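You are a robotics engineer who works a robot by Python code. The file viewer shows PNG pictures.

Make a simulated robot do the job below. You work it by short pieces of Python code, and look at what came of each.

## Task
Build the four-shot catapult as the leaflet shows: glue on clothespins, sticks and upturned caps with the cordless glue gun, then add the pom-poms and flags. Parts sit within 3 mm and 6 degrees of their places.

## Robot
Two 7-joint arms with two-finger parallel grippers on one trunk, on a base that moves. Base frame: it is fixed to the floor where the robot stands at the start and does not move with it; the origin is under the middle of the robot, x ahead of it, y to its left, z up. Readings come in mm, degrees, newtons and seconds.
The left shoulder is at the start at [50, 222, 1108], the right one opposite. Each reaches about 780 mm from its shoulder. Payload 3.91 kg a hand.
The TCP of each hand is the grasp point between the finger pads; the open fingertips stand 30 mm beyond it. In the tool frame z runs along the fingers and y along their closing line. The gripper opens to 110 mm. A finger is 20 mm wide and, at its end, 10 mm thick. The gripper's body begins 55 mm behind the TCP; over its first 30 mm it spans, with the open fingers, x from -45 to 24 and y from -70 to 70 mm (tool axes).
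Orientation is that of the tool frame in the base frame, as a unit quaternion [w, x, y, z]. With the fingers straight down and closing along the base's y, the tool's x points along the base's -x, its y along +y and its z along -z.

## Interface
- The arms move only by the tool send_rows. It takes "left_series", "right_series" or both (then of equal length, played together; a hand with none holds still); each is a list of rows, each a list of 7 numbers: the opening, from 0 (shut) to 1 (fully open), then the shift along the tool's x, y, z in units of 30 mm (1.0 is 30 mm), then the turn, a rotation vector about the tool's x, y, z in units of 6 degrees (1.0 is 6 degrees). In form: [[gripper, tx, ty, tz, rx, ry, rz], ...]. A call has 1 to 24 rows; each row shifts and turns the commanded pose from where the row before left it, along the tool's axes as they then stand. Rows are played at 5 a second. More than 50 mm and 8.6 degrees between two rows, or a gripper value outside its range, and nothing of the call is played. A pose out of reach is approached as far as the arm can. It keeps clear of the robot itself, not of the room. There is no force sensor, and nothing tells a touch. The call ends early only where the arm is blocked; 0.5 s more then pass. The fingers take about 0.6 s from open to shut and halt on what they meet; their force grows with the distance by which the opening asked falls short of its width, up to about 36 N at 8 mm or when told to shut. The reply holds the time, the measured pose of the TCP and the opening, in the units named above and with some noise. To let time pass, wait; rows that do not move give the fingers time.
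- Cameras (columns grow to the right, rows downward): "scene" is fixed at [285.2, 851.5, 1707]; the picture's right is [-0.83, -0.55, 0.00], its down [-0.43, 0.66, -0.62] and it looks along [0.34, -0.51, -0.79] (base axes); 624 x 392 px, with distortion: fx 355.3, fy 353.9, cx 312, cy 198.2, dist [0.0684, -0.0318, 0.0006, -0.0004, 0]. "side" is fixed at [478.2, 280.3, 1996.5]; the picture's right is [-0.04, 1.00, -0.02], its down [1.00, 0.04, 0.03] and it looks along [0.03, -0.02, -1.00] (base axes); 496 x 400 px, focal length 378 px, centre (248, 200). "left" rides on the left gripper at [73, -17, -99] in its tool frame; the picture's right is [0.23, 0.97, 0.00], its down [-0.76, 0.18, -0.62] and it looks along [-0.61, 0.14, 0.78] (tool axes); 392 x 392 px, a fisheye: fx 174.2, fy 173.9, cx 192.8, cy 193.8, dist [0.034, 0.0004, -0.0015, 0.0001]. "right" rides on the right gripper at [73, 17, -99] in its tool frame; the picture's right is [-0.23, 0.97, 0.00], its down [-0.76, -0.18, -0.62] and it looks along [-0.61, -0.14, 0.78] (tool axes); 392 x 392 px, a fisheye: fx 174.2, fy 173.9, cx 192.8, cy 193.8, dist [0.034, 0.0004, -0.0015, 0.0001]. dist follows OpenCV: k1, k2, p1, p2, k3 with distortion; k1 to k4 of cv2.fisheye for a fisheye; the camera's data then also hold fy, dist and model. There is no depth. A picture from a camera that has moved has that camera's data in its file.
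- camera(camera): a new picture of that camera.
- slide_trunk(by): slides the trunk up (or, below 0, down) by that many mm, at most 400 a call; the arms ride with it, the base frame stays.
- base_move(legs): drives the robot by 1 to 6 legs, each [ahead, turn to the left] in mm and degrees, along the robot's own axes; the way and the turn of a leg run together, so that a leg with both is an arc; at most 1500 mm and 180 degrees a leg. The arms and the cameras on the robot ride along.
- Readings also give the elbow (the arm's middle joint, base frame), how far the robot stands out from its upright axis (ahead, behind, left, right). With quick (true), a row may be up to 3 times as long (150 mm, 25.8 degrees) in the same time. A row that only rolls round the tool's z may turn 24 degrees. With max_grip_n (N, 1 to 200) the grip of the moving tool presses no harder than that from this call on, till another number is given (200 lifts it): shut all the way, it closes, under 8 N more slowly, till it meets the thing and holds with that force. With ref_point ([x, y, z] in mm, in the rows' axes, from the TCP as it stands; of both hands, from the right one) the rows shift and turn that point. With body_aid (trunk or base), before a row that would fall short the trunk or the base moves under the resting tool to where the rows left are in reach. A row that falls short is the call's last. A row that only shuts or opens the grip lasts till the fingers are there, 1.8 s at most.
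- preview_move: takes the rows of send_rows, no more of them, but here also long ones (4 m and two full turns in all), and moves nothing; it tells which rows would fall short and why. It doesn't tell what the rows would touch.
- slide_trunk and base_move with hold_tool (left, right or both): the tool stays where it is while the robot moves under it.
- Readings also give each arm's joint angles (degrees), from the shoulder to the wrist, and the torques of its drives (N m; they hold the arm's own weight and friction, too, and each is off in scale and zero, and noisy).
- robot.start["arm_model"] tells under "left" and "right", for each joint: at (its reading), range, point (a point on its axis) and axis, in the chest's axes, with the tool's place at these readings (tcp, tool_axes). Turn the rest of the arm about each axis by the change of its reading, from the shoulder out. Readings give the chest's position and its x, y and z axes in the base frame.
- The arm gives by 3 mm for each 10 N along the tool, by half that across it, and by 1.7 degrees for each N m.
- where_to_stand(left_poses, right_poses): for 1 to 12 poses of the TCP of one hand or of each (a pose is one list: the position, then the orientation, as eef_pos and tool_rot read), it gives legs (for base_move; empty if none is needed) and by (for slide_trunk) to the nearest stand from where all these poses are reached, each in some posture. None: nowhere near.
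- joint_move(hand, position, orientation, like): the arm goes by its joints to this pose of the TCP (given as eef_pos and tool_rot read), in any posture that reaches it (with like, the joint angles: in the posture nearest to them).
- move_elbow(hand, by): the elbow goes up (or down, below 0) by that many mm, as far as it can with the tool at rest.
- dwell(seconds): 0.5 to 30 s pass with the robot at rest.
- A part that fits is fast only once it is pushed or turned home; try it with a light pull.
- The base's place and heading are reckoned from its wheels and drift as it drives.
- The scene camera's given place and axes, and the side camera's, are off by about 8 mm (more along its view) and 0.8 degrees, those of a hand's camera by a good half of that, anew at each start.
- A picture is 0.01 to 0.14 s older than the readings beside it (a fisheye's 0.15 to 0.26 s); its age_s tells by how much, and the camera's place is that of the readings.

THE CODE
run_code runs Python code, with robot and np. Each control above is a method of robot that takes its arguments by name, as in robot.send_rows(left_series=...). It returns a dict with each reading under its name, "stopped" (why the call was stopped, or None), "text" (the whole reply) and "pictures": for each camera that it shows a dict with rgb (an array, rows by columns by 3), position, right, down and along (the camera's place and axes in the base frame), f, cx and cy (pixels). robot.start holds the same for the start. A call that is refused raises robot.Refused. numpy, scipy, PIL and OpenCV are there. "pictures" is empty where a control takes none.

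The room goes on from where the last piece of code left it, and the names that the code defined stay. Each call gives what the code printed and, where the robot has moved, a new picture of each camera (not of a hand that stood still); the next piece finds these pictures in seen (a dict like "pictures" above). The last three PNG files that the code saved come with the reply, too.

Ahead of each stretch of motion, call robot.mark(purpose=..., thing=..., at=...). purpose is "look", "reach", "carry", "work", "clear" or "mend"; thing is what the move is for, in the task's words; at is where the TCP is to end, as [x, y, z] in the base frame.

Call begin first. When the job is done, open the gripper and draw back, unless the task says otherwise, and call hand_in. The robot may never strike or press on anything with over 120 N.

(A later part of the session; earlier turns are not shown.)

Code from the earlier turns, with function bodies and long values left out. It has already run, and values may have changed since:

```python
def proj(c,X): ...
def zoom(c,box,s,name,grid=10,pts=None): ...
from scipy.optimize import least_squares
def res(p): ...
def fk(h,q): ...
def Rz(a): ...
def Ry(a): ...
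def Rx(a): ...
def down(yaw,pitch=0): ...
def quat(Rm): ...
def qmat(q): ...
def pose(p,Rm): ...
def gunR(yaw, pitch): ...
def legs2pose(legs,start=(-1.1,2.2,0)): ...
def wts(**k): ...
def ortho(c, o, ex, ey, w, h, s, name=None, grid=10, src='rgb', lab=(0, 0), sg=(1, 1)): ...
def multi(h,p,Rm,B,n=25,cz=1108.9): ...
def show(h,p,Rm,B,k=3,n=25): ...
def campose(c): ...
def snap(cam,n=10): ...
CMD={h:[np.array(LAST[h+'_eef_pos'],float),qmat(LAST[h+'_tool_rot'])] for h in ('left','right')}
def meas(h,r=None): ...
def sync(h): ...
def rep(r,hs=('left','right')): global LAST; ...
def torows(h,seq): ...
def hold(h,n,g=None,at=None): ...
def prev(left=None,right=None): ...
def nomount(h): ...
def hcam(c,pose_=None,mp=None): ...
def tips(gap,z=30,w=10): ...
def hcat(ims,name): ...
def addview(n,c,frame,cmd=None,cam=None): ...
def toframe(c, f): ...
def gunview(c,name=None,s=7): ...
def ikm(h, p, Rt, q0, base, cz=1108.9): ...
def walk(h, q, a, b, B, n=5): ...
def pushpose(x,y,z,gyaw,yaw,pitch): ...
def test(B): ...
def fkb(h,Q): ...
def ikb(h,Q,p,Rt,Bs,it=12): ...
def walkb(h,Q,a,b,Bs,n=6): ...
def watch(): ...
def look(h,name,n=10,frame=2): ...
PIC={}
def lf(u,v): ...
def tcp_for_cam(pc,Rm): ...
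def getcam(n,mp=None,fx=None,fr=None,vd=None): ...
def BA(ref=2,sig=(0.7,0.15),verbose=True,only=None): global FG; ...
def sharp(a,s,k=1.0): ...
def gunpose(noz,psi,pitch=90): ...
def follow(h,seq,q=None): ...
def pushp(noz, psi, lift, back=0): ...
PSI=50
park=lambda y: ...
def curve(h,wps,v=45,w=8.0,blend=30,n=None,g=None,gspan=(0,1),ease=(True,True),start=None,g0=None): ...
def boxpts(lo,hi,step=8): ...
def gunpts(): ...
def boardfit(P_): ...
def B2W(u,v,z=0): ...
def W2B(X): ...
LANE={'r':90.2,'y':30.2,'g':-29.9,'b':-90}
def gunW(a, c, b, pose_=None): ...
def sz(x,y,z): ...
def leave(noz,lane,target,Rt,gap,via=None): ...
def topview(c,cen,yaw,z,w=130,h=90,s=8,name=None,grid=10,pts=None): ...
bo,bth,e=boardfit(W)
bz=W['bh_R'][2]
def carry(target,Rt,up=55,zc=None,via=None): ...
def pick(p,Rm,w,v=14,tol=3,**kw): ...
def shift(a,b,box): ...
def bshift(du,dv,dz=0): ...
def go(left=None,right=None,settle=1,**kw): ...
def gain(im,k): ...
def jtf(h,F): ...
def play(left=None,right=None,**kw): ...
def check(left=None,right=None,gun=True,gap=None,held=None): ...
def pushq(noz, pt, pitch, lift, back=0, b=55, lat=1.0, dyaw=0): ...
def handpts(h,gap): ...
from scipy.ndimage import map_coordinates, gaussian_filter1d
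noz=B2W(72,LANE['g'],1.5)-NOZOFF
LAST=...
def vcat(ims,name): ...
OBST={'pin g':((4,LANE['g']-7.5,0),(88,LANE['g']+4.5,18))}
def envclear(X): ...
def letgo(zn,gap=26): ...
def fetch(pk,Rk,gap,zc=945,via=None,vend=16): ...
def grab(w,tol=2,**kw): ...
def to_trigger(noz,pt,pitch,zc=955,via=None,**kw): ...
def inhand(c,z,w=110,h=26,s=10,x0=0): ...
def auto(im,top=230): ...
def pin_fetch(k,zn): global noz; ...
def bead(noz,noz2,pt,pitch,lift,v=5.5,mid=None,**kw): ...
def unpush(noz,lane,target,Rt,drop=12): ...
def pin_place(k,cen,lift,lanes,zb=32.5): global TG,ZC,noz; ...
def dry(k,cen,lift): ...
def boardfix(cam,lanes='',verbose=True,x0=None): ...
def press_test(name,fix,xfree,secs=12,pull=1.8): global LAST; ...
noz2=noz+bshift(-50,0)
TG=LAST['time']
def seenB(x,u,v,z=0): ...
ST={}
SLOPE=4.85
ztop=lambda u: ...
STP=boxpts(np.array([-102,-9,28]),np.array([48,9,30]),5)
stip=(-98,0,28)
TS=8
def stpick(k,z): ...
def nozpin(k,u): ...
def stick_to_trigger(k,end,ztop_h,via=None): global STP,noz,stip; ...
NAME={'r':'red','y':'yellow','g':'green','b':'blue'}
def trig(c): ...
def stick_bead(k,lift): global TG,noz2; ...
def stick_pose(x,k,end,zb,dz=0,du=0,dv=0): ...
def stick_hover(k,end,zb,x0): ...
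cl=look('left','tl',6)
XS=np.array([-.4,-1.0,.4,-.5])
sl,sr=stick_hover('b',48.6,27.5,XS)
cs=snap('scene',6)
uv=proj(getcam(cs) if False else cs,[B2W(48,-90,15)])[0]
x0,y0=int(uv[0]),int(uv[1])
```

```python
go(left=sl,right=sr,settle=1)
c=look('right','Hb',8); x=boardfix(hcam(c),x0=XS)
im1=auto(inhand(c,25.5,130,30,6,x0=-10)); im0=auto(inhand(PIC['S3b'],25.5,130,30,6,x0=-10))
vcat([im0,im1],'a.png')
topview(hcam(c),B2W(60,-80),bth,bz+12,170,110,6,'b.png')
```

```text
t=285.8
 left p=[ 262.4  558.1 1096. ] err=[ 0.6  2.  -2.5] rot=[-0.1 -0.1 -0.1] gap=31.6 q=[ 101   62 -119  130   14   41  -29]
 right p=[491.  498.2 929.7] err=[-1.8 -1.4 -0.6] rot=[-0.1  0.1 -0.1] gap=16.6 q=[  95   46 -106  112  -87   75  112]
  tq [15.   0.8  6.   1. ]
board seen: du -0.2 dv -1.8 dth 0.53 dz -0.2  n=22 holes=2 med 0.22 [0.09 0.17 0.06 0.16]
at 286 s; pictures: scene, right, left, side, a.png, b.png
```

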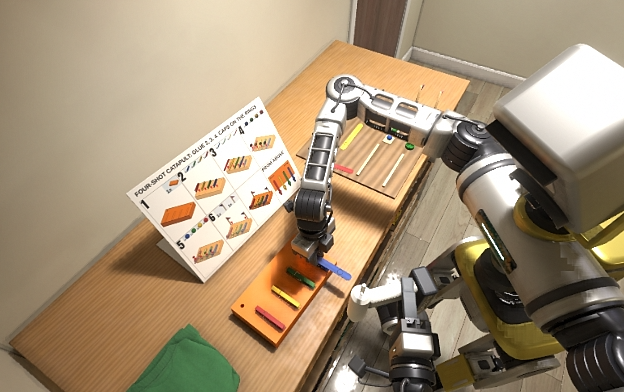

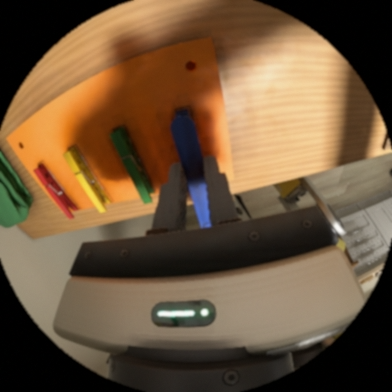

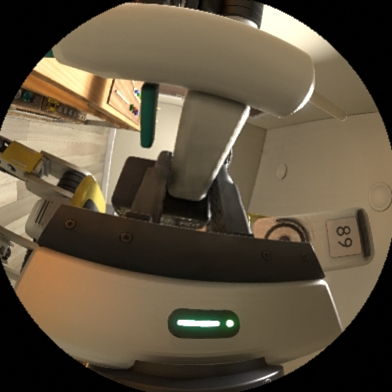

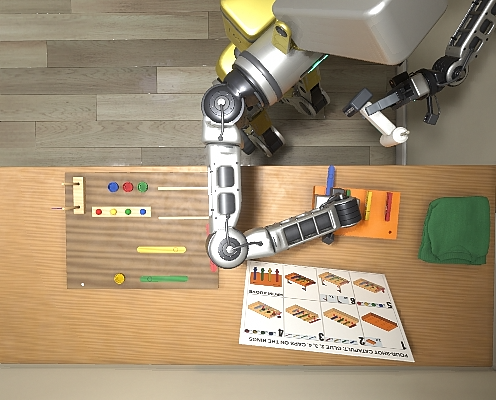

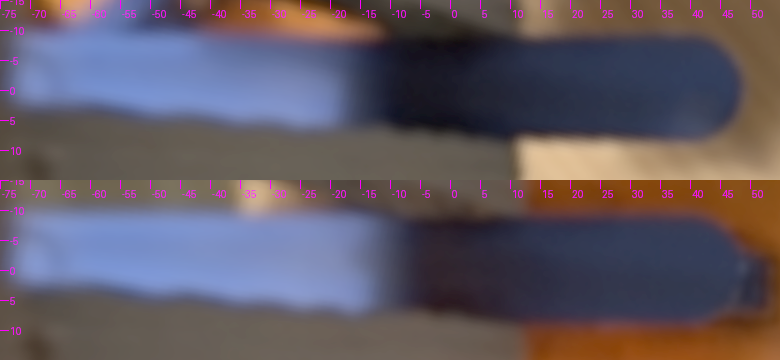

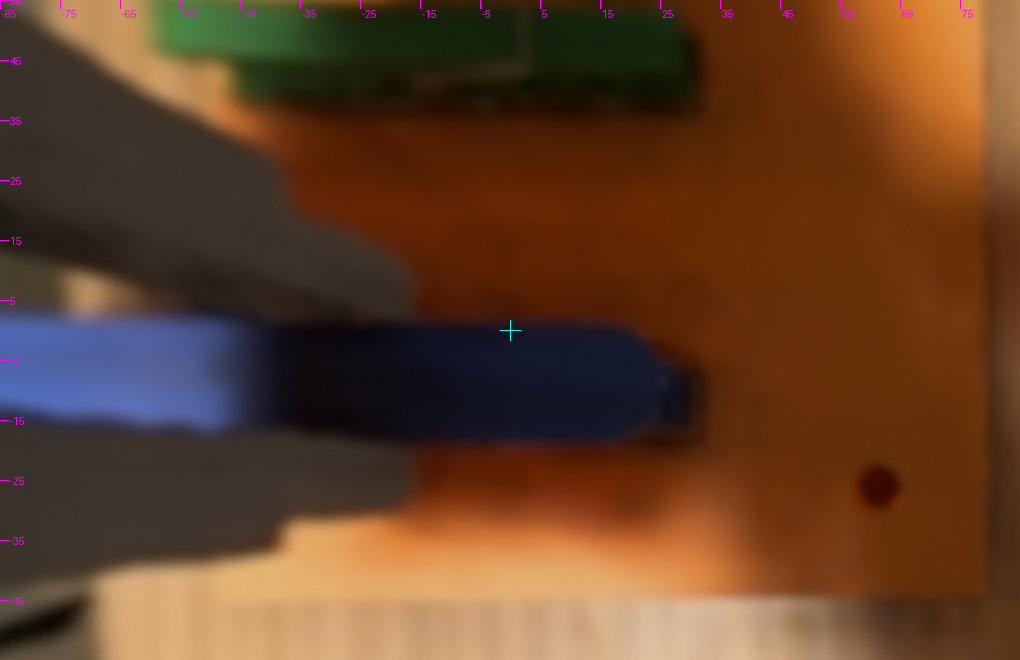

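```python
tp,Rp=stick_pose(x,'b',48.6,27.5,dz=-4.0,dv=-.4)
print(tp-CMD['right'][0])
go(right=curve('right',[(tp+[0,0,7],Rp),(tp,None)],v=[8,4],blend=0,ease=False))
print('glue age',LAST['time']-TG)
fixb=lambda c,dz: boardfix(hcam(c),x0=x+[0,0,0,dz])
zc,c1,c2=press_test('blue stick',fixb,x,secs=12,pull=2.5)
vcat([auto(inhand(k_,25.5,130,30,6,x0=-10)) for k_ in (c,c1,c2)],'a.png')
```

```text
[  0.43173882  -1.50177085 -13.6817615 ]
t=286.8
 right p=[492.1 496.8 917.9] err=[-1.2 -1.3  1.3] rot=[-0.  -0.1 -0.3] gap=16.6 q=[  93   46 -106  112  -89   74  112]
  tq [11.8  0.3  4.7  1. ]
glue age 4.400000000000034
board seen: du -0.4 dv -1.8 dth 0.73 dz -4.4  n=24 holes=2 med 0.21 [0.1  0.16 0.06 0.12]
contact at 920.8 pressed 4.2 [12.61, 0.27, 4.51]
t=299.9
 right p=[491.9 496.8 920.6] err=[-1.4 -1.3 -2.7] rot=[-0.4 -0.  -0.4] gap=16.6 q=[  96   45 -108  112  -87   74  112]
  tq [16.6 -0.5  7.9  0.4]
board seen: du -0.4 dv -1.9 dth 0.68 dz 1.1  n=26 holes=2 med 0.28 [0.09 0.16 0.06 0.13]
hand rose from the board by 1.27 mm
at 300 s; pictures: scene, right, side, a.png
```

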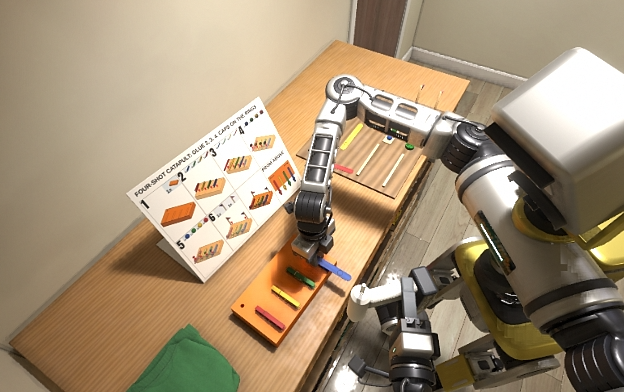

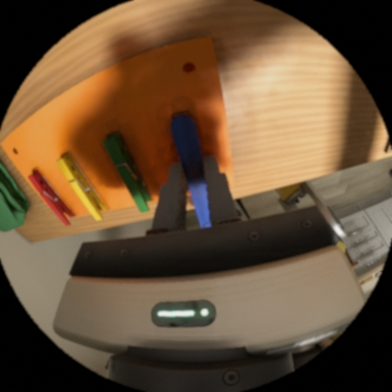

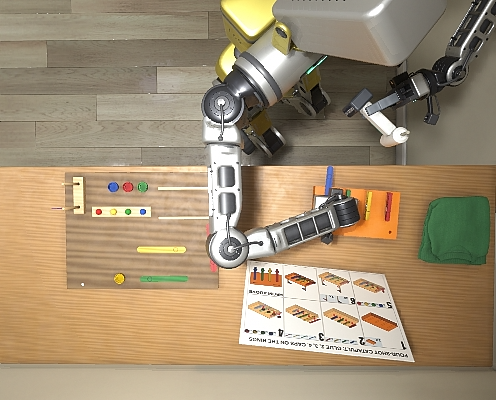

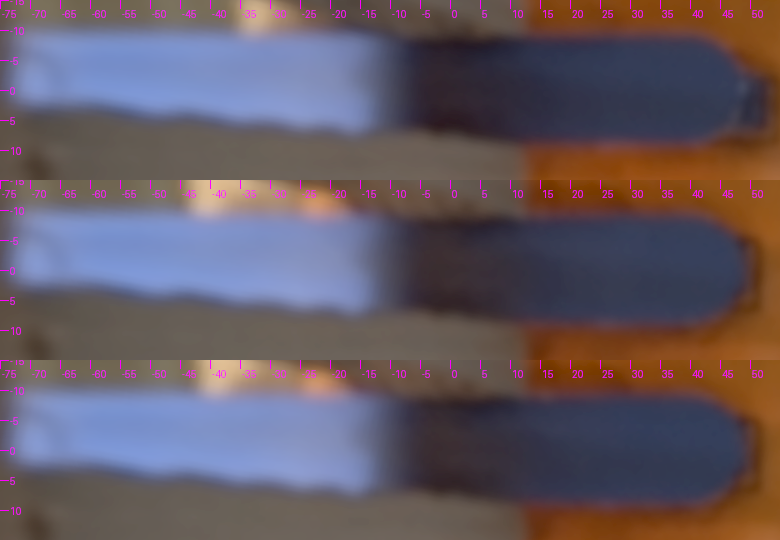

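```python
OBST['stick b']=((-62,-99,11),(88,-81,27))
def stick_fetch(k,yaw,via=None):
    pk=stpick(k,876.7); Rk=down(yaw)
    p=CMD['right'][0]
    s=curve('right',[(np.r_[p[:2],965],None)]+(via or [])+[(np.r_[pk[:2],955],Rk),(pk+[0,0,30],None)],v=[22]+[48]*(1+len(via or []))+[22],w=8.4,blend=22,g=36/110,gspan=(.25,.6),g0=26/110)
    return s
robot.mark(purpose='clear',thing='blue stick',at=[float(a) for a in CMD['right'][0]])
letgo(zc,26)
s=stick_fetch('g',ST['g'][1]-180); check(None,s); prev(right=s)
```

```text
t=300.4
 right p=[492.9 497.3 919.9] err=[-0.4 -0.8 -0.9] rot=[-0.1 -0.  -0.3] gap=16.6 q=[  96   45 -108  112  -87   74  112]
  tq [16.6  0.8  7.3  0.9]
t=301.2
 right p=[493.1 497.  919.8] err=[-0.2 -1.1 -1. ] rot=[-0.  -0.  -0.3] gap=25.9 q=[  96   45 -108  112  -87   74  112]
  tq [15.4 -0.9  6.5  0.8]
17 rows {'r leaflet': (41, 10), 'r below': (25, 0), 'r pin g': (31, 0), 'r pin y': (91, 0), 'r pin b': (7, 0), 'r stick b': (2, 0)}
every row is in reach
at 301 s; pictures: scene, right, side
```

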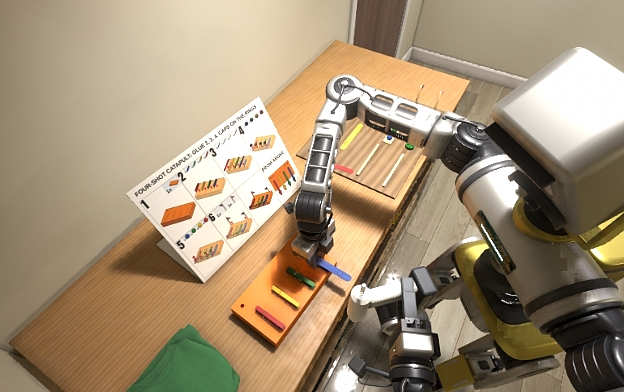

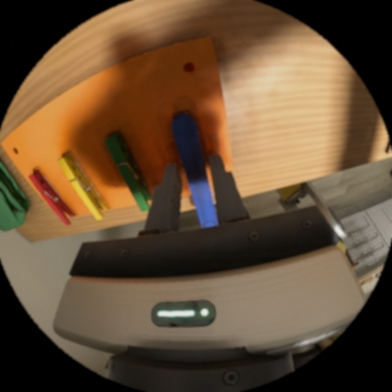

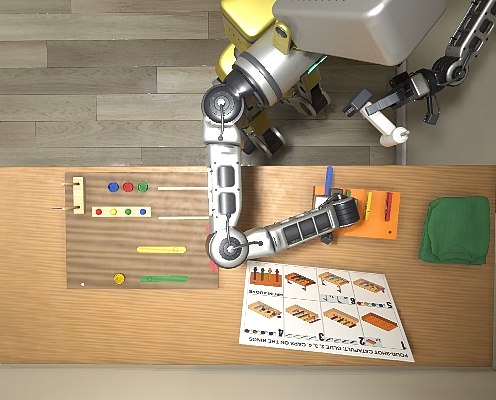

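```python
cb_rel=look('right','rel_b',8)
robot.mark(purpose='reach',thing='green stick',at=[float(a) for a in stpick('g',876.7)])
go(right=s)
c=look('right','Sg',8)
pk=stpick('g',876.7)
im=topview(hcam(c),ST['g'][0],ST['g'][1],850,190,60,5)
cs=snap('side',8); ce=snap('scene',8)
vcat([auto(im),zoom(cs,(290,150,420,260),7,None)],'a.png')
zoom(ce,(280,225,370,305),9,'b.png')
```

```text
t=305.2
 right p=[761.4  51.2 906.1] err=[-0.6 -1.2 -0.6] rot=[-0.2 -0.  -0.1] gap=35.8 q=[  99  101 -111   74  -89   78  -75]
  tq [ 4.1 -1.7  6.5  0.5]
at 305 s; pictures: scene, right, side, a.png, b.png
```

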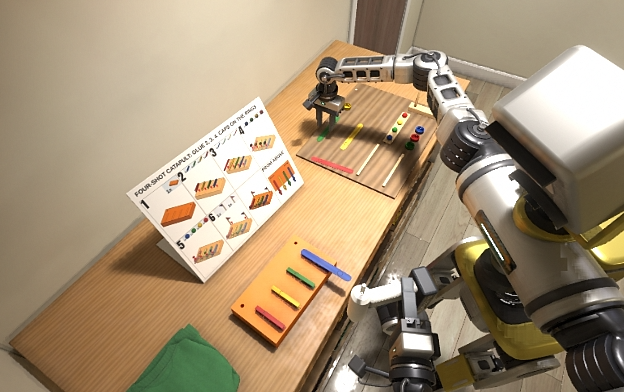

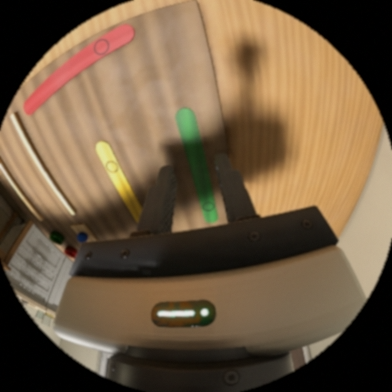

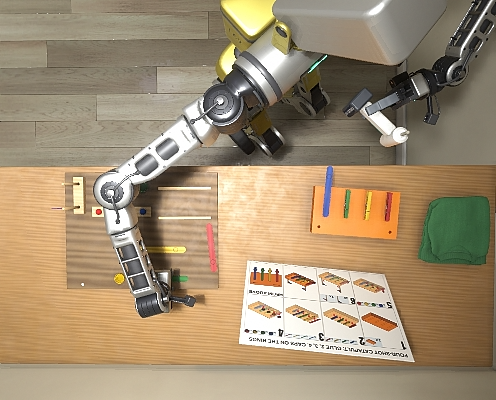

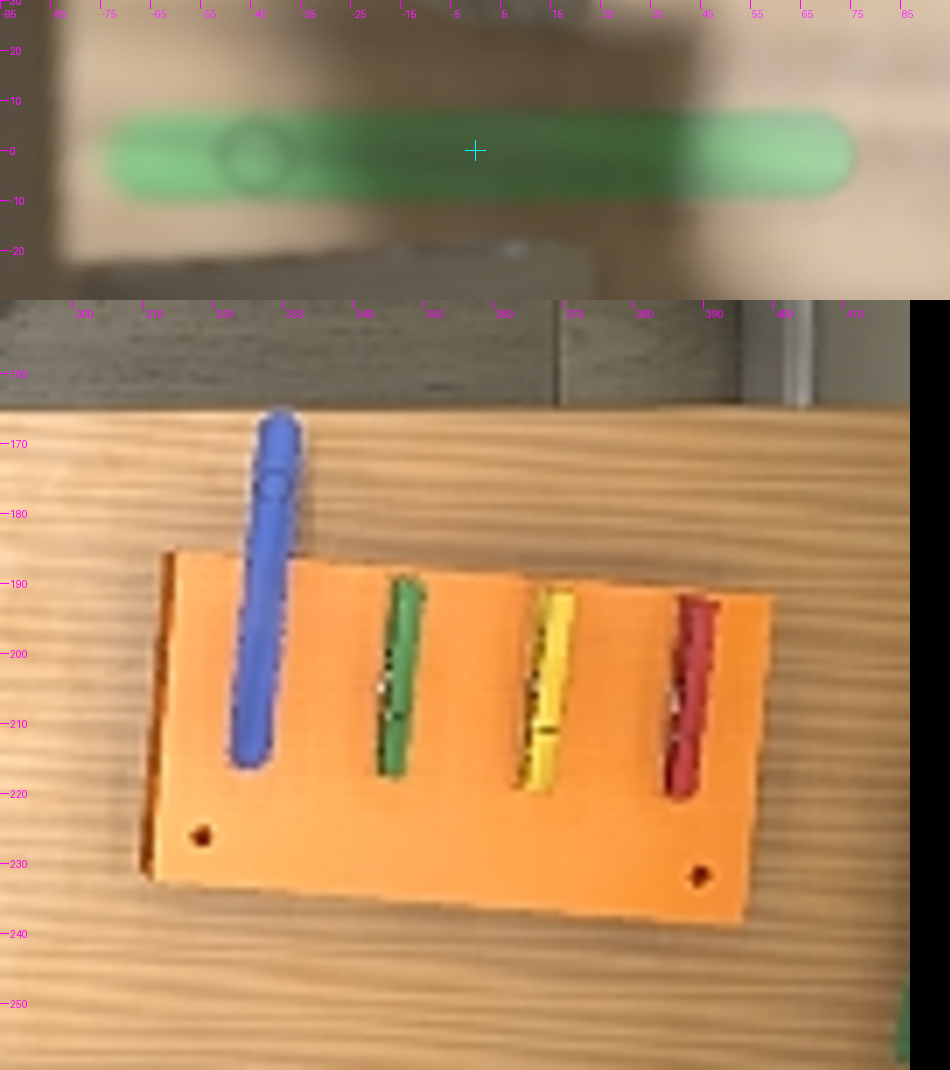

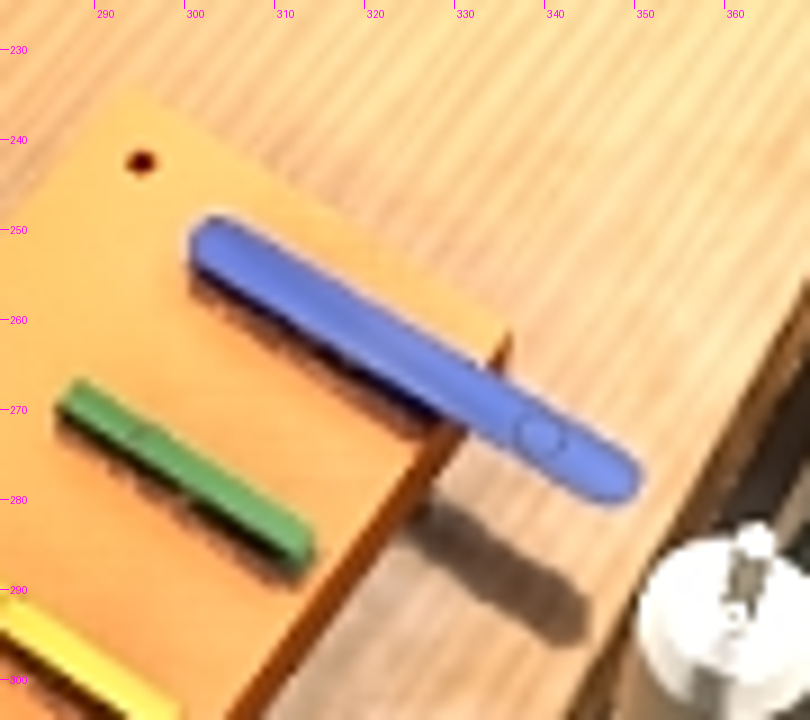

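```python
def chroma(c):
    a=c['f32']+4; L=np.log(a); return np.stack([L[...,0]-L[...,1],L[...,1]-L[...,2],L.mean(-1)*.3],-1)
def edgefit(cam,model,x0,sig,span=3.0,verbose=True,prior=None,th=.02):
    # model(x)->(points, outward normals) in 3D; looks for the strongest colour edge along each normal
    Ch=chroma(cam); x=np.array(x0,float); t=np.arange(-span,span+.01,.1)
    for it in range(4):
        P,N=model(x); uv=proj(cam,(P[:,None]+t[None,:,None]*N[:,None]).reshape(-1,3))
        V=np.stack([map_coordinates(Ch[...,j],[uv[:,1],uv[:,0]],order=1) for j in range(3)],-1).reshape(len(P),len(t),3)
        G=np.linalg.norm(gaussian_filter1d(V,5,axis=1,order=1,mode='nearest'),axis=2)*10
        i=G.argmax(1); ok=(i>2)&(i<len(t)-3)&(G.max(1)>th)
        Gw=np.maximum(G-.6*G.max(1,keepdims=True),0); tt=(Gw*t).sum(1)/np.maximum(Gw.sum(1),1e-9)
        E=P+tt[:,None]*N; UE=proj(cam,E)
        def f(y):
            P2,N2=model(y); a=proj(cam,P2); T=np.cross(N2,[0,0,1.]); tn=proj(cam,P2+.1*T)-a; nn=np.c_[tn[:,1],-tn[:,0]]; nn/=np.linalg.norm(nn,axis=1)[:,None]
            return np.r_[(((UE-a)*nn).sum(1)/.3)[ok],(y-np.array(x0))/sig]
        r=least_squares(f,x,loss='cauchy',f_scale=1.5); x=r.x
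    if verbose: print('fit',x.round(2),'n',ok.sum(),'/',len(ok),'med px %.2f'%np.median(np.abs(r.fun[:-len(x)])*.3))
    return x
def stadium(lo=-66,hi=66,ends=(True,True)):
    P=[];N=[]
    for a in np.arange(lo,hi+.1,4):
        for s_ in (-1,1): P.append((a,9*s_,0)); N.append((0,s_,0))
    for e,s_ in zip(ends,(-1,1)):
        if e:
            for a in np.radians(np.arange(-75,76,10)): P.append((s_*(66+9*np.cos(a)),9*np.sin(a),0)); N.append((s_*np.cos(a),np.sin(a),0))
    return np.array(P),np.array(N,float)
def stickfit(c,k):
    P0,N0=stadium(); m=lambda x:(P0@Rz(x[3]).T+x[:3],N0@Rz(x[3]).T)
    return edgefit(hcam(c),m,np.r_[ST[k][0],850,ST[k][1]],np.array([5,5,3,5.]))
xg=stickfit(c,'g'); print(ST['g'])
for k in 'yr': stickfit(c,k); print(ST[k])
```

```text
fit [764.9   25.75 848.12  94.42] n 100 / 100 med px 0.18
[array([763.92927321,  25.47899471]), np.float64(94.20048541350789)]
fit [672.33  13.64 848.87 -88.12] n 90 / 100 med px 0.45
[array([673.86234717,  11.64540236]), np.float64(-86.22127464212925)]
fit [ 659.12  166.19  850.96 -170.15] n 100 / 100 med px 0.13
[array([657.8362213 , 164.92732893]), np.float64(-171.1337475397773)]
at 305 s; pictures: none, as the robot has not moved
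```

```python
ST['g']=[xg[:2].copy(),xg[3]]
pk=stpick('g',875.6); Rk=down(xg[3]-180)
robot.mark(purpose='reach',thing='green stick',at=[float(a) for a in pk])
go(right=curve('right',[(pk+[0,0,8],Rk),(pk,None)],v=[13,6],blend=0,ease=False,g=28/110,gspan=(0,.6)))
c=look('right','Sg2',8); x_=stickfit(c,'g')
auto(inhand(c,28,150,40,6,x0=-15)).save('a.png')
```

```text
t=306.8
 right p=[762.1  52.1 879. ] err=[-0.7 -0.6  3.4] rot=[-0.2 -0.2  0. ] gap=28.6 q=[  96   99 -115   72  -85   71  -76]
  tq [ 2.4 -1.8  3.6 -0.1]
fit [763.9   23.96 842.97  94.3 ] n 78 / 100 med px 0.14
at 307 s; pictures: scene, right, side, a.png
```

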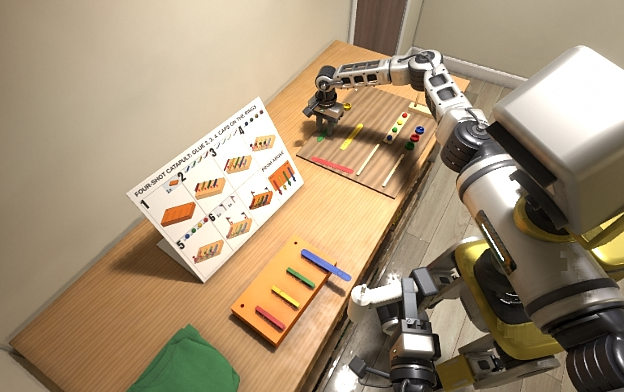

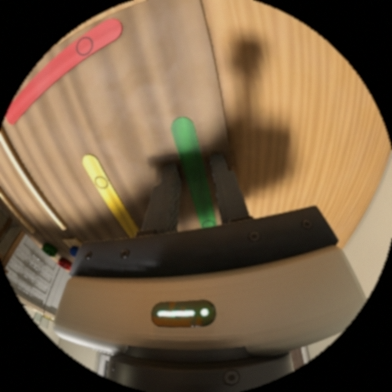

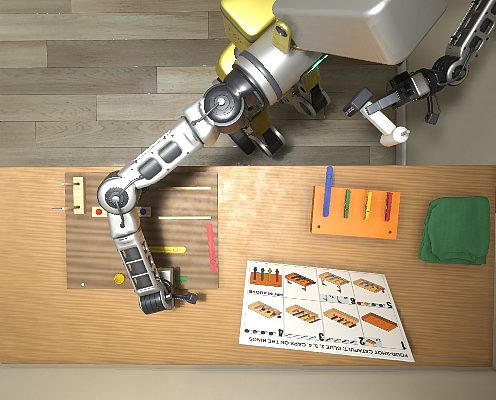

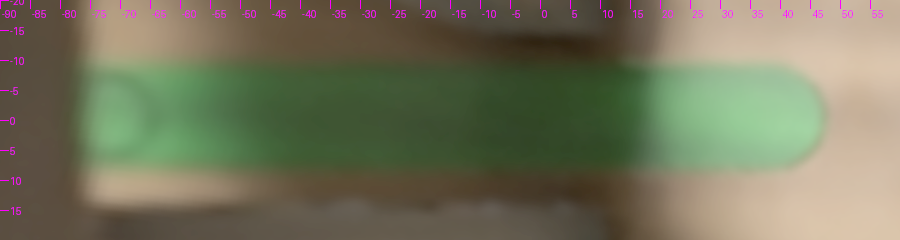

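```python
p=CMD['right'][0]+[0,0,1.8]
play(right=[(p,CMD['right'][1],0)]*3)
print(LAST['right_finger_gap'])
c=look('right','Sg3',8)
auto(inhand(c,28,150,40,6,x0=-15)).save('a.png')
```

```text
t=307.5
 right p=[761.9  52.3 878.9] err=[-0.9 -0.4  1.5] rot=[-0.1 -0.2  0. ] gap=16.8 q=[  96   99 -115   72  -85   72  -76]
  tq [2.4 0.  4.7 0.1]
16.8
at 308 s; pictures: scene, right, side, a.png
```

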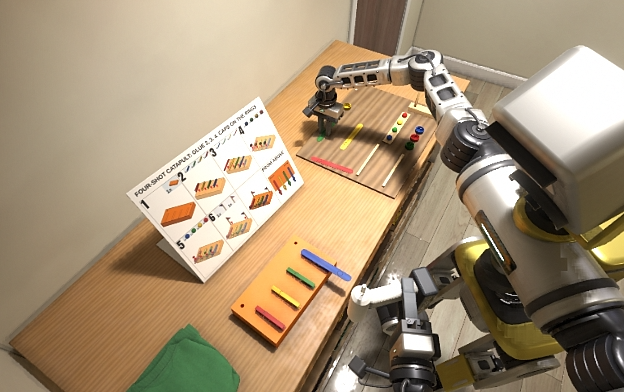

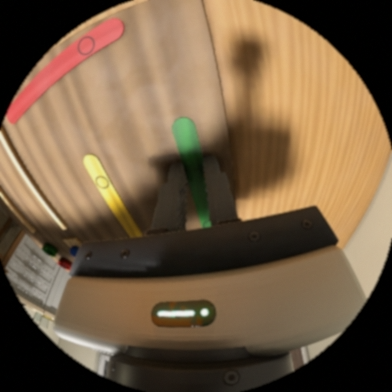

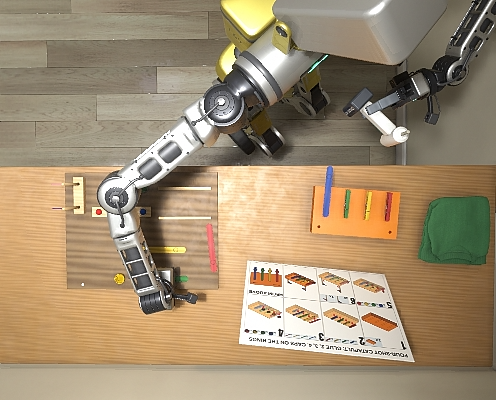

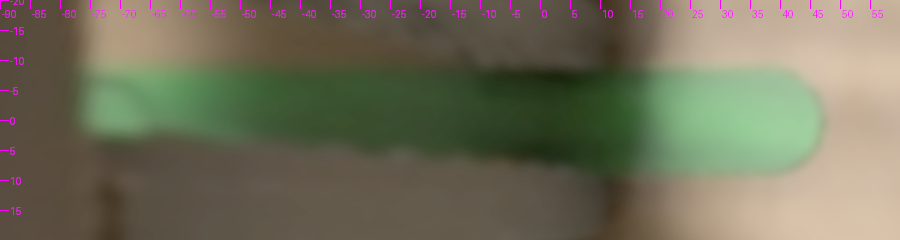

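```python
def stick_plan(k,end,ztop_h,via=None):
    global noz,stip,STP
    stip=(end-146,0,ztop_h); STP=boxpts(np.array([end-150,-9,ztop_h]),np.array([end,9,ztop_h+2]),5); noz=nozpin(k,74)
    sl,sr=to_trigger(noz,stip,TS,b=58,lat=0,zc=960,via=via); check(sl,sr,gap=17,held=STP); prev(sl,sr)
    robot.mark(purpose='carry',thing=NAME[k]+' stick to the glue gun trigger',at=[float(a) for a in sr[-1][0]])
    return sl,sr
def stick_arrive(k,ztop_h):
    c=look('right','S3'+k,8); cl=look('left','SL'+k,6)
    tw=CMD['right'][0]+CMD['right'][1]@np.array(stip); print('trigger',round(trig(cl),1))
    hcat([auto(inhand(c,ztop_h,150,30,5,x0=-15)),zoom(cl,(95,75,175,165),4.5,None,pts=proj(hcam(cl),[tw,tw+[0,0,6]]))],'a.png')
sl,sr=stick_plan('g',47.4,28)
```

```text
25 rows {'l below': (17, 24), 'l pin g': (0, 21), 'l pin r': (71, 24), 'l pin y': (39, 24), 'l pin b': (43, 24), 'l stick b': (35, 21), 'r leaflet': (17, 11), 'r below': (14, 0), 'r pin g': (67, 24), 'r pin b': (52, 24), 'r stick b': (43, 24), 'hands': (12, 24, array([-103.,    9.,   28.]))}
every row is in reach
at 308 s; pictures: scene, side
```

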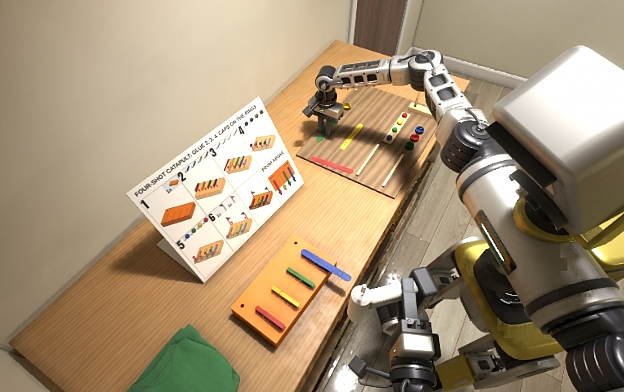

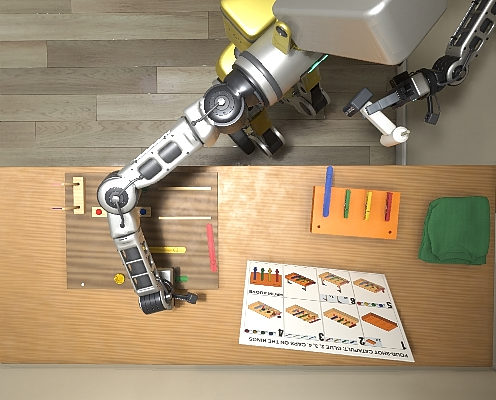

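```python
sl,sr=stick_plan('g',47.4,28,via=[((625,200,975),down(-165,4))])
```

```text
25 rows {'l below': (17, 24), 'l pin g': (0, 21), 'l pin r': (71, 24), 'l pin y': (39, 24), 'l pin b': (43, 24), 'l stick b': (35, 21), 'r leaflet': (72, 10), 'r below': (14, 0), 'r pin g': (67, 24), 'r pin b': (52, 24), 'r stick b': (43, 24), 'hands': (12, 24, array([-103.,    9.,   28.]))}
every row is in reach
at 308 s; pictures: scene, side
```

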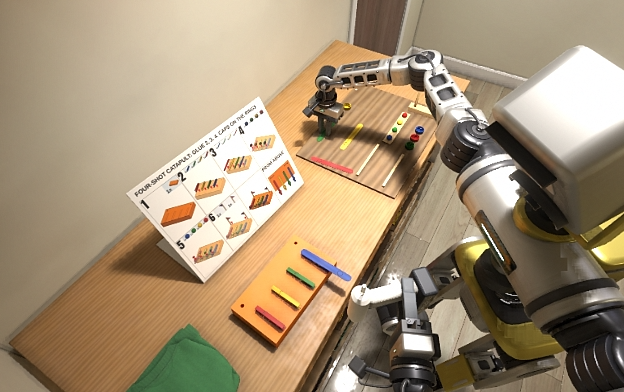

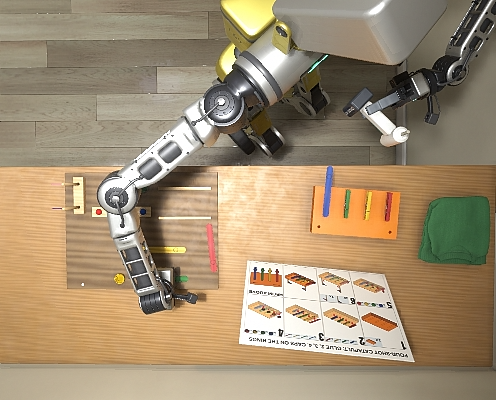

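```python
go(left=sl,right=sr); stick_arrive('g',28)
```

```text
t=313.5
 left p=[ 459.8  507.3 1000.5] err=[-0.4  0.2 -0.8] rot=[-0.1 -0.1 -0.1] gap=31.6 q=[  80   19 -109   89   20   39  -37]
 right p=[564.  450.1 970.6] err=[-0.9 -1.3 -1.5] rot=[0. 0. 0.] gap=16.8 q=[ 101   62 -105  112  -82   77  134]
  tq [12.9 -1.2  6.4  0.3]
trigger 146.3
at 314 s; pictures: scene, right, left, side, a.png
```

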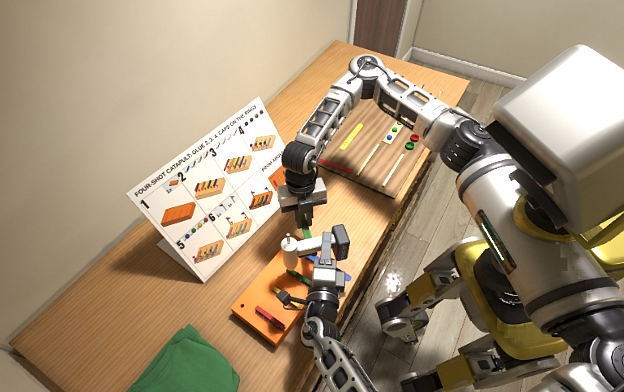

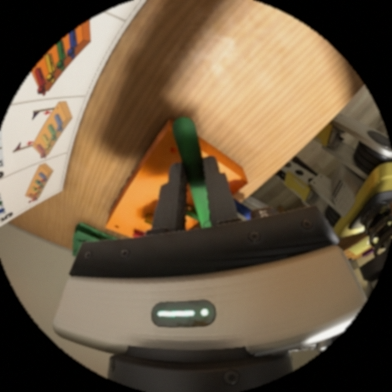

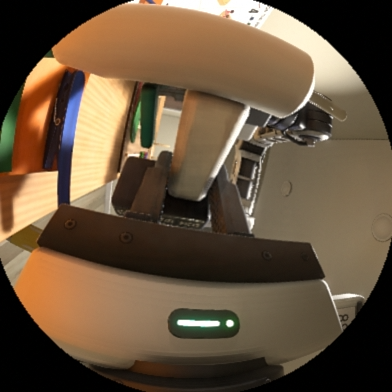

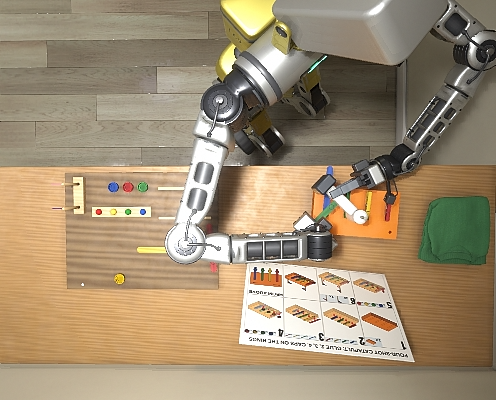

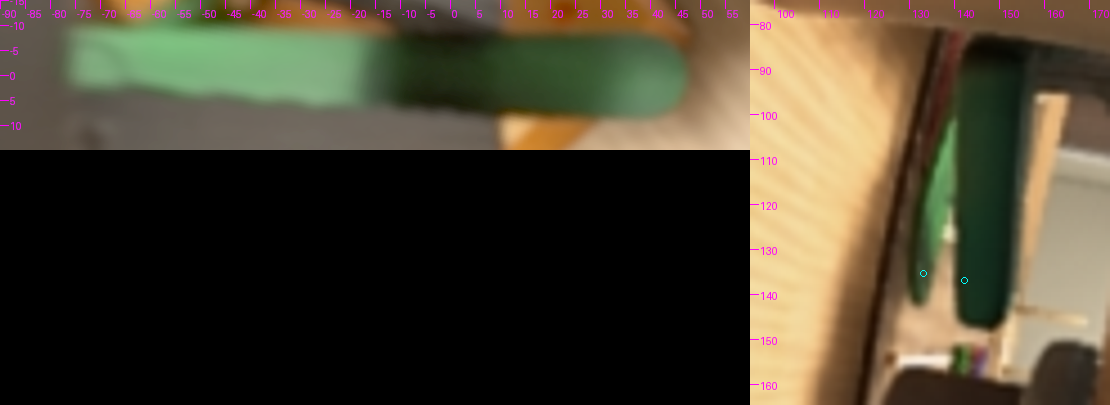

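```python
def trig(c):
    a=c['f32'][131:141,132:176]; m=((a[...,1]>1.25*a[...,0])&(a[...,1]>a[...,2])&(a[...,1]<90)).mean(0)
    j=np.nonzero(m>.5)[0].max(); return 132+j+(m[j+1] if j+1<len(m) else 0)-(1-m[j])-6.3
print(trig(PIC['SLg']),trig(PIC['tl']),trig(PIC['SLb']))
stick_bead('g',8.3)
XS=np.array([-.2,-1.8,.55,-.2])
sl,sr=stick_hover('g',47.4,30,XS)
cs=snap('scene',6)
uv=proj(cs,[B2W(48,-30,15)])[0]; x0,y0=int(uv[0]),int(uv[1])
hcat([zoom(cs,(x0-45,y0-40,x0+35,y0+30),7,None),zoom(PIC['tl'],(95,75,175,165),5.4,None)],'a.png')
```

```text
145.2 159.1 145.6
t=314.6
 right p=[564.2 449.6 985.8] err=[-0.7 -1.8 -0.6] rot=[-0.  -0.1  0. ] gap=16.8 q=[ 102   62 -104  112  -80   79  134]
  tq [13.4 -1.   6.6 -0. ]
trigger at 145.2
Traceback (most recent call last):
  File "code105", line 5, in <module>
    stick_bead('g',8.3)
    ~~~~~~~~~~^^^^^^^^^
  File "code89", line 11, in stick_bead
    if t<155.5: raise RuntimeError('trigger not pressed far enough')
                ^^^^^^^^^^^^^^^^^^^^^^^^^^^^^^^^^^^^^^^^^^^^^^^^^^^^
RuntimeError: trigger not pressed far enough
at 315 s; pictures: scene, right, side
```

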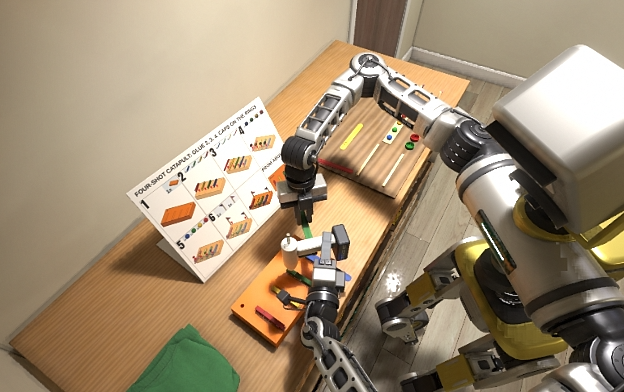

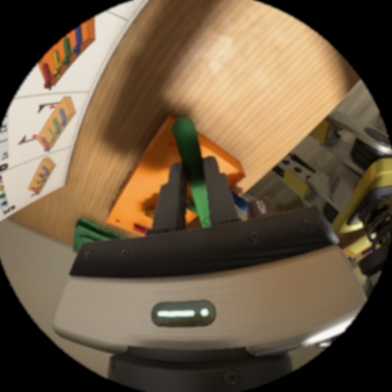

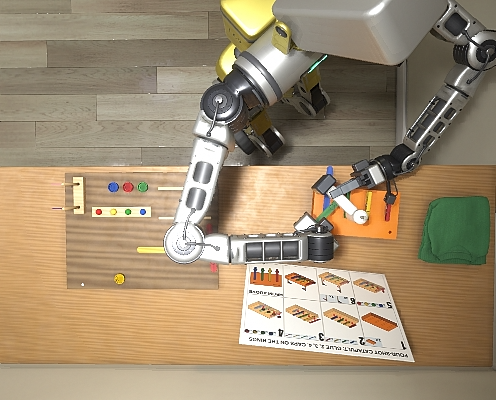

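```python
c=look('right','S4g',8); cl=look('left','SL4g',8)
tw=CMD['right'][0]+CMD['right'][1]@np.array(stip)
vcat([auto(inhand(PIC['S3g'],28,150,30,6,x0=-15)),auto(inhand(c,28,150,30,6,x0=-15))],'a.png')
hcat([zoom(PIC['SLg'],(105,75,175,165),7,None),zoom(cl,(105,75,175,165),7,None,pts=proj(hcam(cl),[tw]))],'b.png')
hcat([zoom(PIC['S3g'],(150,105,240,240),5,None),zoom(c,(150,105,240,240),5,None)],'c.png')
```

```text
at 315 s; pictures: a.png, b.png, c.png
```

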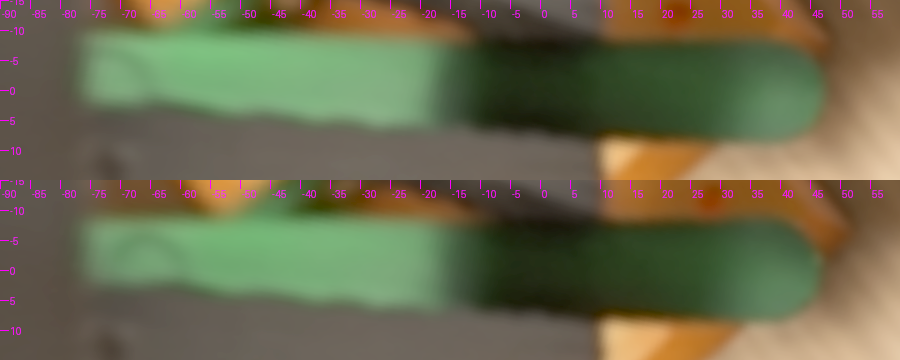

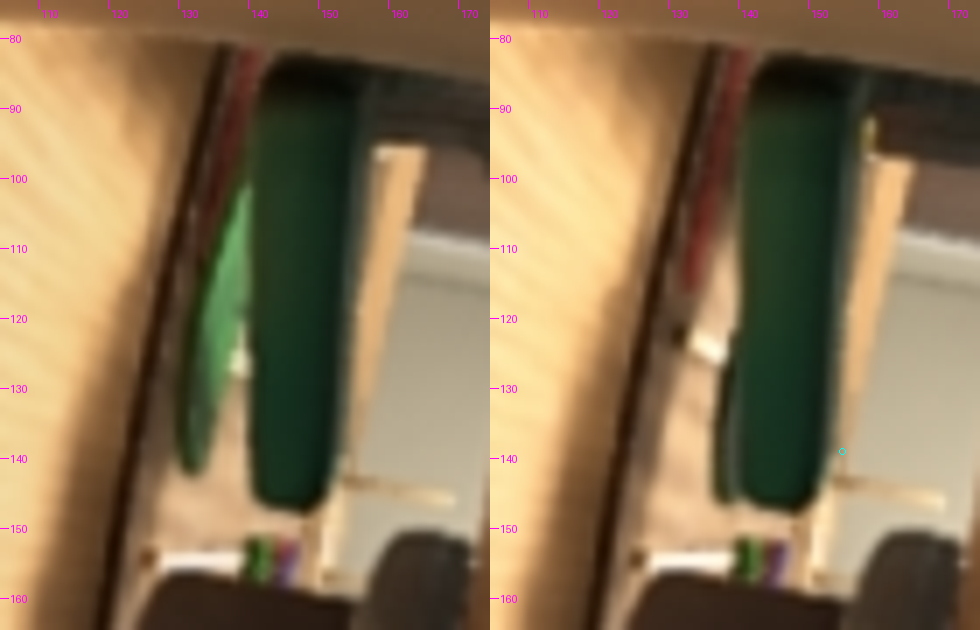

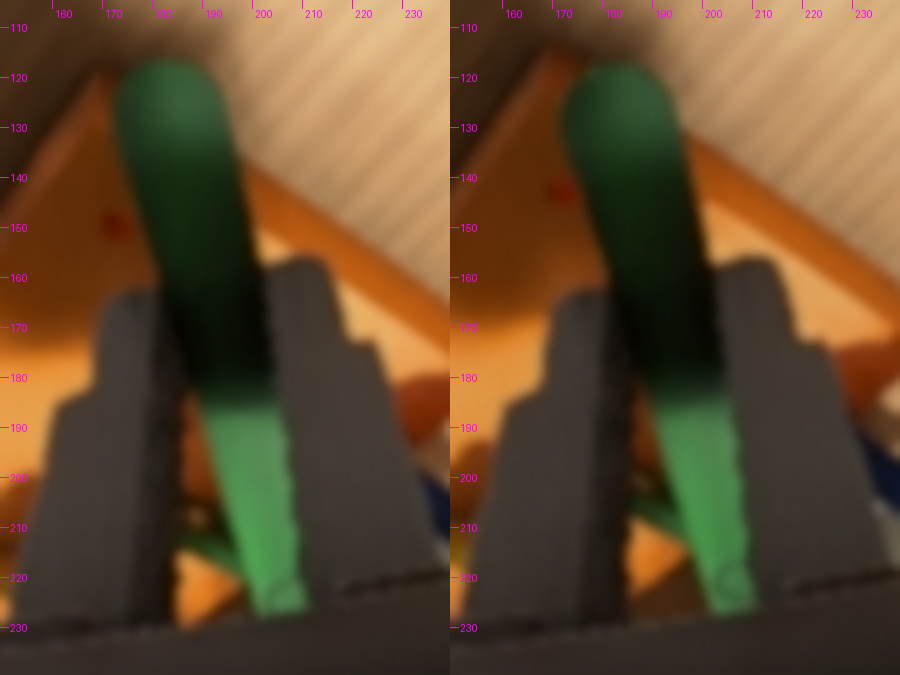

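```python
XS=np.array([-.2,-1.8,.55,-.2])
hov,Rp_=stick_pose(XS,'g',47.4,30,dz=10,dv=0)
p,Rm=CMD['right']; lat=Rz(PSI)[:,1]
sr=curve('right',[(p-3*lat+[0,0,-7],None),(p-22*lat+[0,0,-7],None)],v=[7,12],blend=3,ease=(True,False))
sl=hold('left',2)+curve('left',[gunpose(noz+[-12,14,28],PSI),gunpose(noz+[-90,70,65],PSI),gunpose(noz+[-170,95,75],PSI)],v=[18,40,40])
sr+=hold('right',2,at=sr[-1][:2])
sr+=curve('right',[(hov+[10,-35,34],Rp_),(hov+[0,0,18],None),(hov,None)],v=[22,18,11],w=8.0,start=sr[-1],blend=14)
a=np.radians(4.7); STPt=(STP-[0,0,28])@Ry(4.7).T+[0,0,28]; print(STPt[:,2].min(),STPt[STPt[:,0].argmin()])
check(sl,sr,gap=17,held=STPt); 
for i in range(len(sr)):
    check([sl[min(i,len(sl)-1)]],[sr[i]],gap=17,held=STPt)
```

```text
24.116114690936058 [-102.25499589   -9.           36.40689099]
17 rows {'l below': (17, 1), 'l pin g': (0, 0), 'l pin r': (71, 1), 'l pin y': (39, 1), 'l pin b': (43, 1), 'l stick b': (35, 0), 'r below': (26, 16), 'r pin g': (7, 16), 'r pin r': (94, 16), 'r pin y': (36, 16), 'r pin b': (34, 16), 'r stick b': (27, 12), 'hands': (10, 0, array([-102.,    9.,   36.]))}
1 rows {'l below': (17, 0), 'l pin g': (0, 0), 'l pin r': (71, 0), 'l pin y': (39, 0), 'l pin b': (43, 0), 'l stick b': (35, 0), 'r below': (77, 0), 'r pin g': (70, 0), 'r pin b': (60, 0), 'r stick b': (52, 0), 'hands': (10, 0, array([-102.,    9.,   36.]))}
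1 rows {'l below': (17, 0), 'l pin g': (0, 0), 'l pin r': (71, 0), 'l pin y': (39, 0), 'l pin b': (43, 0), 'l stick b': (35, 0), 'r below': (73, 0), 'r pin g': (67, 0), 'r pin b': (56, 0), 'r stick b': (48, 0), 'hands': (14, 0, array([-102.,    9.,   36.]))}
1 rows {'l below': (24, 0), 'l pin g': (4, 0), 'l pin r': (76, 0), 'l pin y': (41, 0), 'l pin b': (49, 0), 'l stick b': (42, 0), 'r below': (73, 0), 'r pin g': (69, 0), 'r pin b': (56, 0), 'r stick b': (48, 0), 'hands': (27, 0, array([-102.,    9.,   36.]))}
1 rows {'l below': (37, 0), 'l pin g': (19, 0), 'l pin r': (82, 0), 'l pin y': (43, 0), 'l pin b': (63, 0), 'l stick b': (56, 0), 'r below': (75, 0), 'r pin g': (72, 0), 'r pin b': (57, 0), 'r stick b': (49, 0), 'hands': (37, 0, array([-102.,   -9.,   36.]))}
1 rows {'l below': (52, 0), 'l pin g': (37, 0), 'l pin r': (88, 0), 'l pin y': (41, 0), 'l pin b': (79, 0), 'l stick b': (70, 0), 'r below': (75, 0), 'r pin g': (72, 0), 'r pin b': (57, 0), 'r stick b': (49, 0), 'hands': (48, 0, array([-102.,    9.,   36.]))}
1 rows {'l below': (65, 0), 'l pin g': (60, 0), 'l pin r': (79, 0), 'l pin y': (46, 0), 'l pin b': (97, 0), 'l stick b': (83, 0), 'r below': (75, 0), 'r pin g': (72, 0), 'r pin b': (57, 0), 'r stick b': (49, 0), 'hands': (78, 0, array([-102.,    9.,   36.]))}
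1 rows {'l below': (88, 0), 'l pin g': (84, 0), 'l pin r': (76, 0), 'l pin y': (60, 0), 'l stick b': (96, 0), 'r below': (72, 0), 'r pin g': (69, 0), 'r pin b': (55, 0), 'r stick b': (47, 0)}
1 rows {'l pin r': (88, 0), 'l pin y': (82, 0), 'r below': (69, 0), 'r pin g': (64, 0), 'r pin b': (52, 0), 'r stick b': (44, 0)}
1 rows {'r below': (67, 0), 'r pin g': (60, 0), 'r pin b': (48, 0), 'r stick b': (40, 0)}
1 rows {'r below': (65, 0), 'r pin g': (57, 0), 'r pin b': (45, 0), 'r stick b': (37, 0)}
1 rows {'r below': (63, 0), 'r pin g': (53, 0), 'r pin y': (99, 0), 'r pin b': (42, 0), 'r stick b': (34, 0)}
1 rows {'r below': (60, 0), 'r pin g': (43, 0), 'r pin y': (85, 0), 'r pin b': (40, 0), 'r stick b': (32, 0)}
1 rows {'r below': (55, 0), 'r pin g': (36, 0), 'r pin y': (70, 0), 'r pin b': (36, 0), 'r stick b': (27, 0)}
1 rows {'r below': (49, 0), 'r pin g': (29, 0), 'r pin y': (55, 0), 'r pin b': (37, 0), 'r stick b': (28, 0)}
1 rows {'r below': (41, 0), 'r pin g': (21, 0), 'r pin r': (98, 0), 'r pin y': (42, 0), 'r pin b': (38, 0), 'r stick b': (32, 0)}
1 rows {'r below': (31, 0), 'r pin g': (12, 0), 'r pin r': (96, 0), 'r pin y': (38, 0), 'r pin b': (35, 0), 'r stick b': (30, 0)}
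1 rows {'r below': (26, 0), 'r pin g': (7, 0), 'r pin r': (94, 0), 'r pin y': (36, 0), 'r pin b': (34, 0), 'r stick b': (30, 0)}
at 315 s; pictures: none, as the robot has not moved
```

```python
robot.mark(purpose='mend',thing='green stick: rest it on its pin to grip it deeper',at=[float(a) for a in hov-[0,0,14]])
go(left=sl,right=sr)
c=look('right','Hg0',8); x=boardfix(hcam(c),x0=XS)
vcat([auto(inhand(PIC['S4g'],28,150,30,6,x0=-15)),auto(inhand(c,28,150,30,6,x0=-15))],'a.png')
topview(hcam(c),B2W(60,-30),bth,bz+12,170,70,6,'b.png')
```

```text
t=318.6
 left p=[ 288.1  602.8 1074.9] err=[-2.1  0.7 -1.4] rot=[-0.1 -0.1 -0.1] gap=31.6 q=[  97   57 -118  117   13   50  -29]
 right p=[495.6 557.7 932.7] err=[ 0.5 -0.9 -0.3] rot=[-0.2  0.2  0.1] gap=16.8 q=[  94   35 -105   99  -84   76  109]
  tq [16.8  0.   6.6  0.2]
board seen: du -0.7 dv -1.7 dth 0.79 dz 1.5  n=23 holes=2 med 0.11 [0.09 0.15 0.06 0.17]
at 319 s; pictures: scene, right, left, side, a.png, b.png
```

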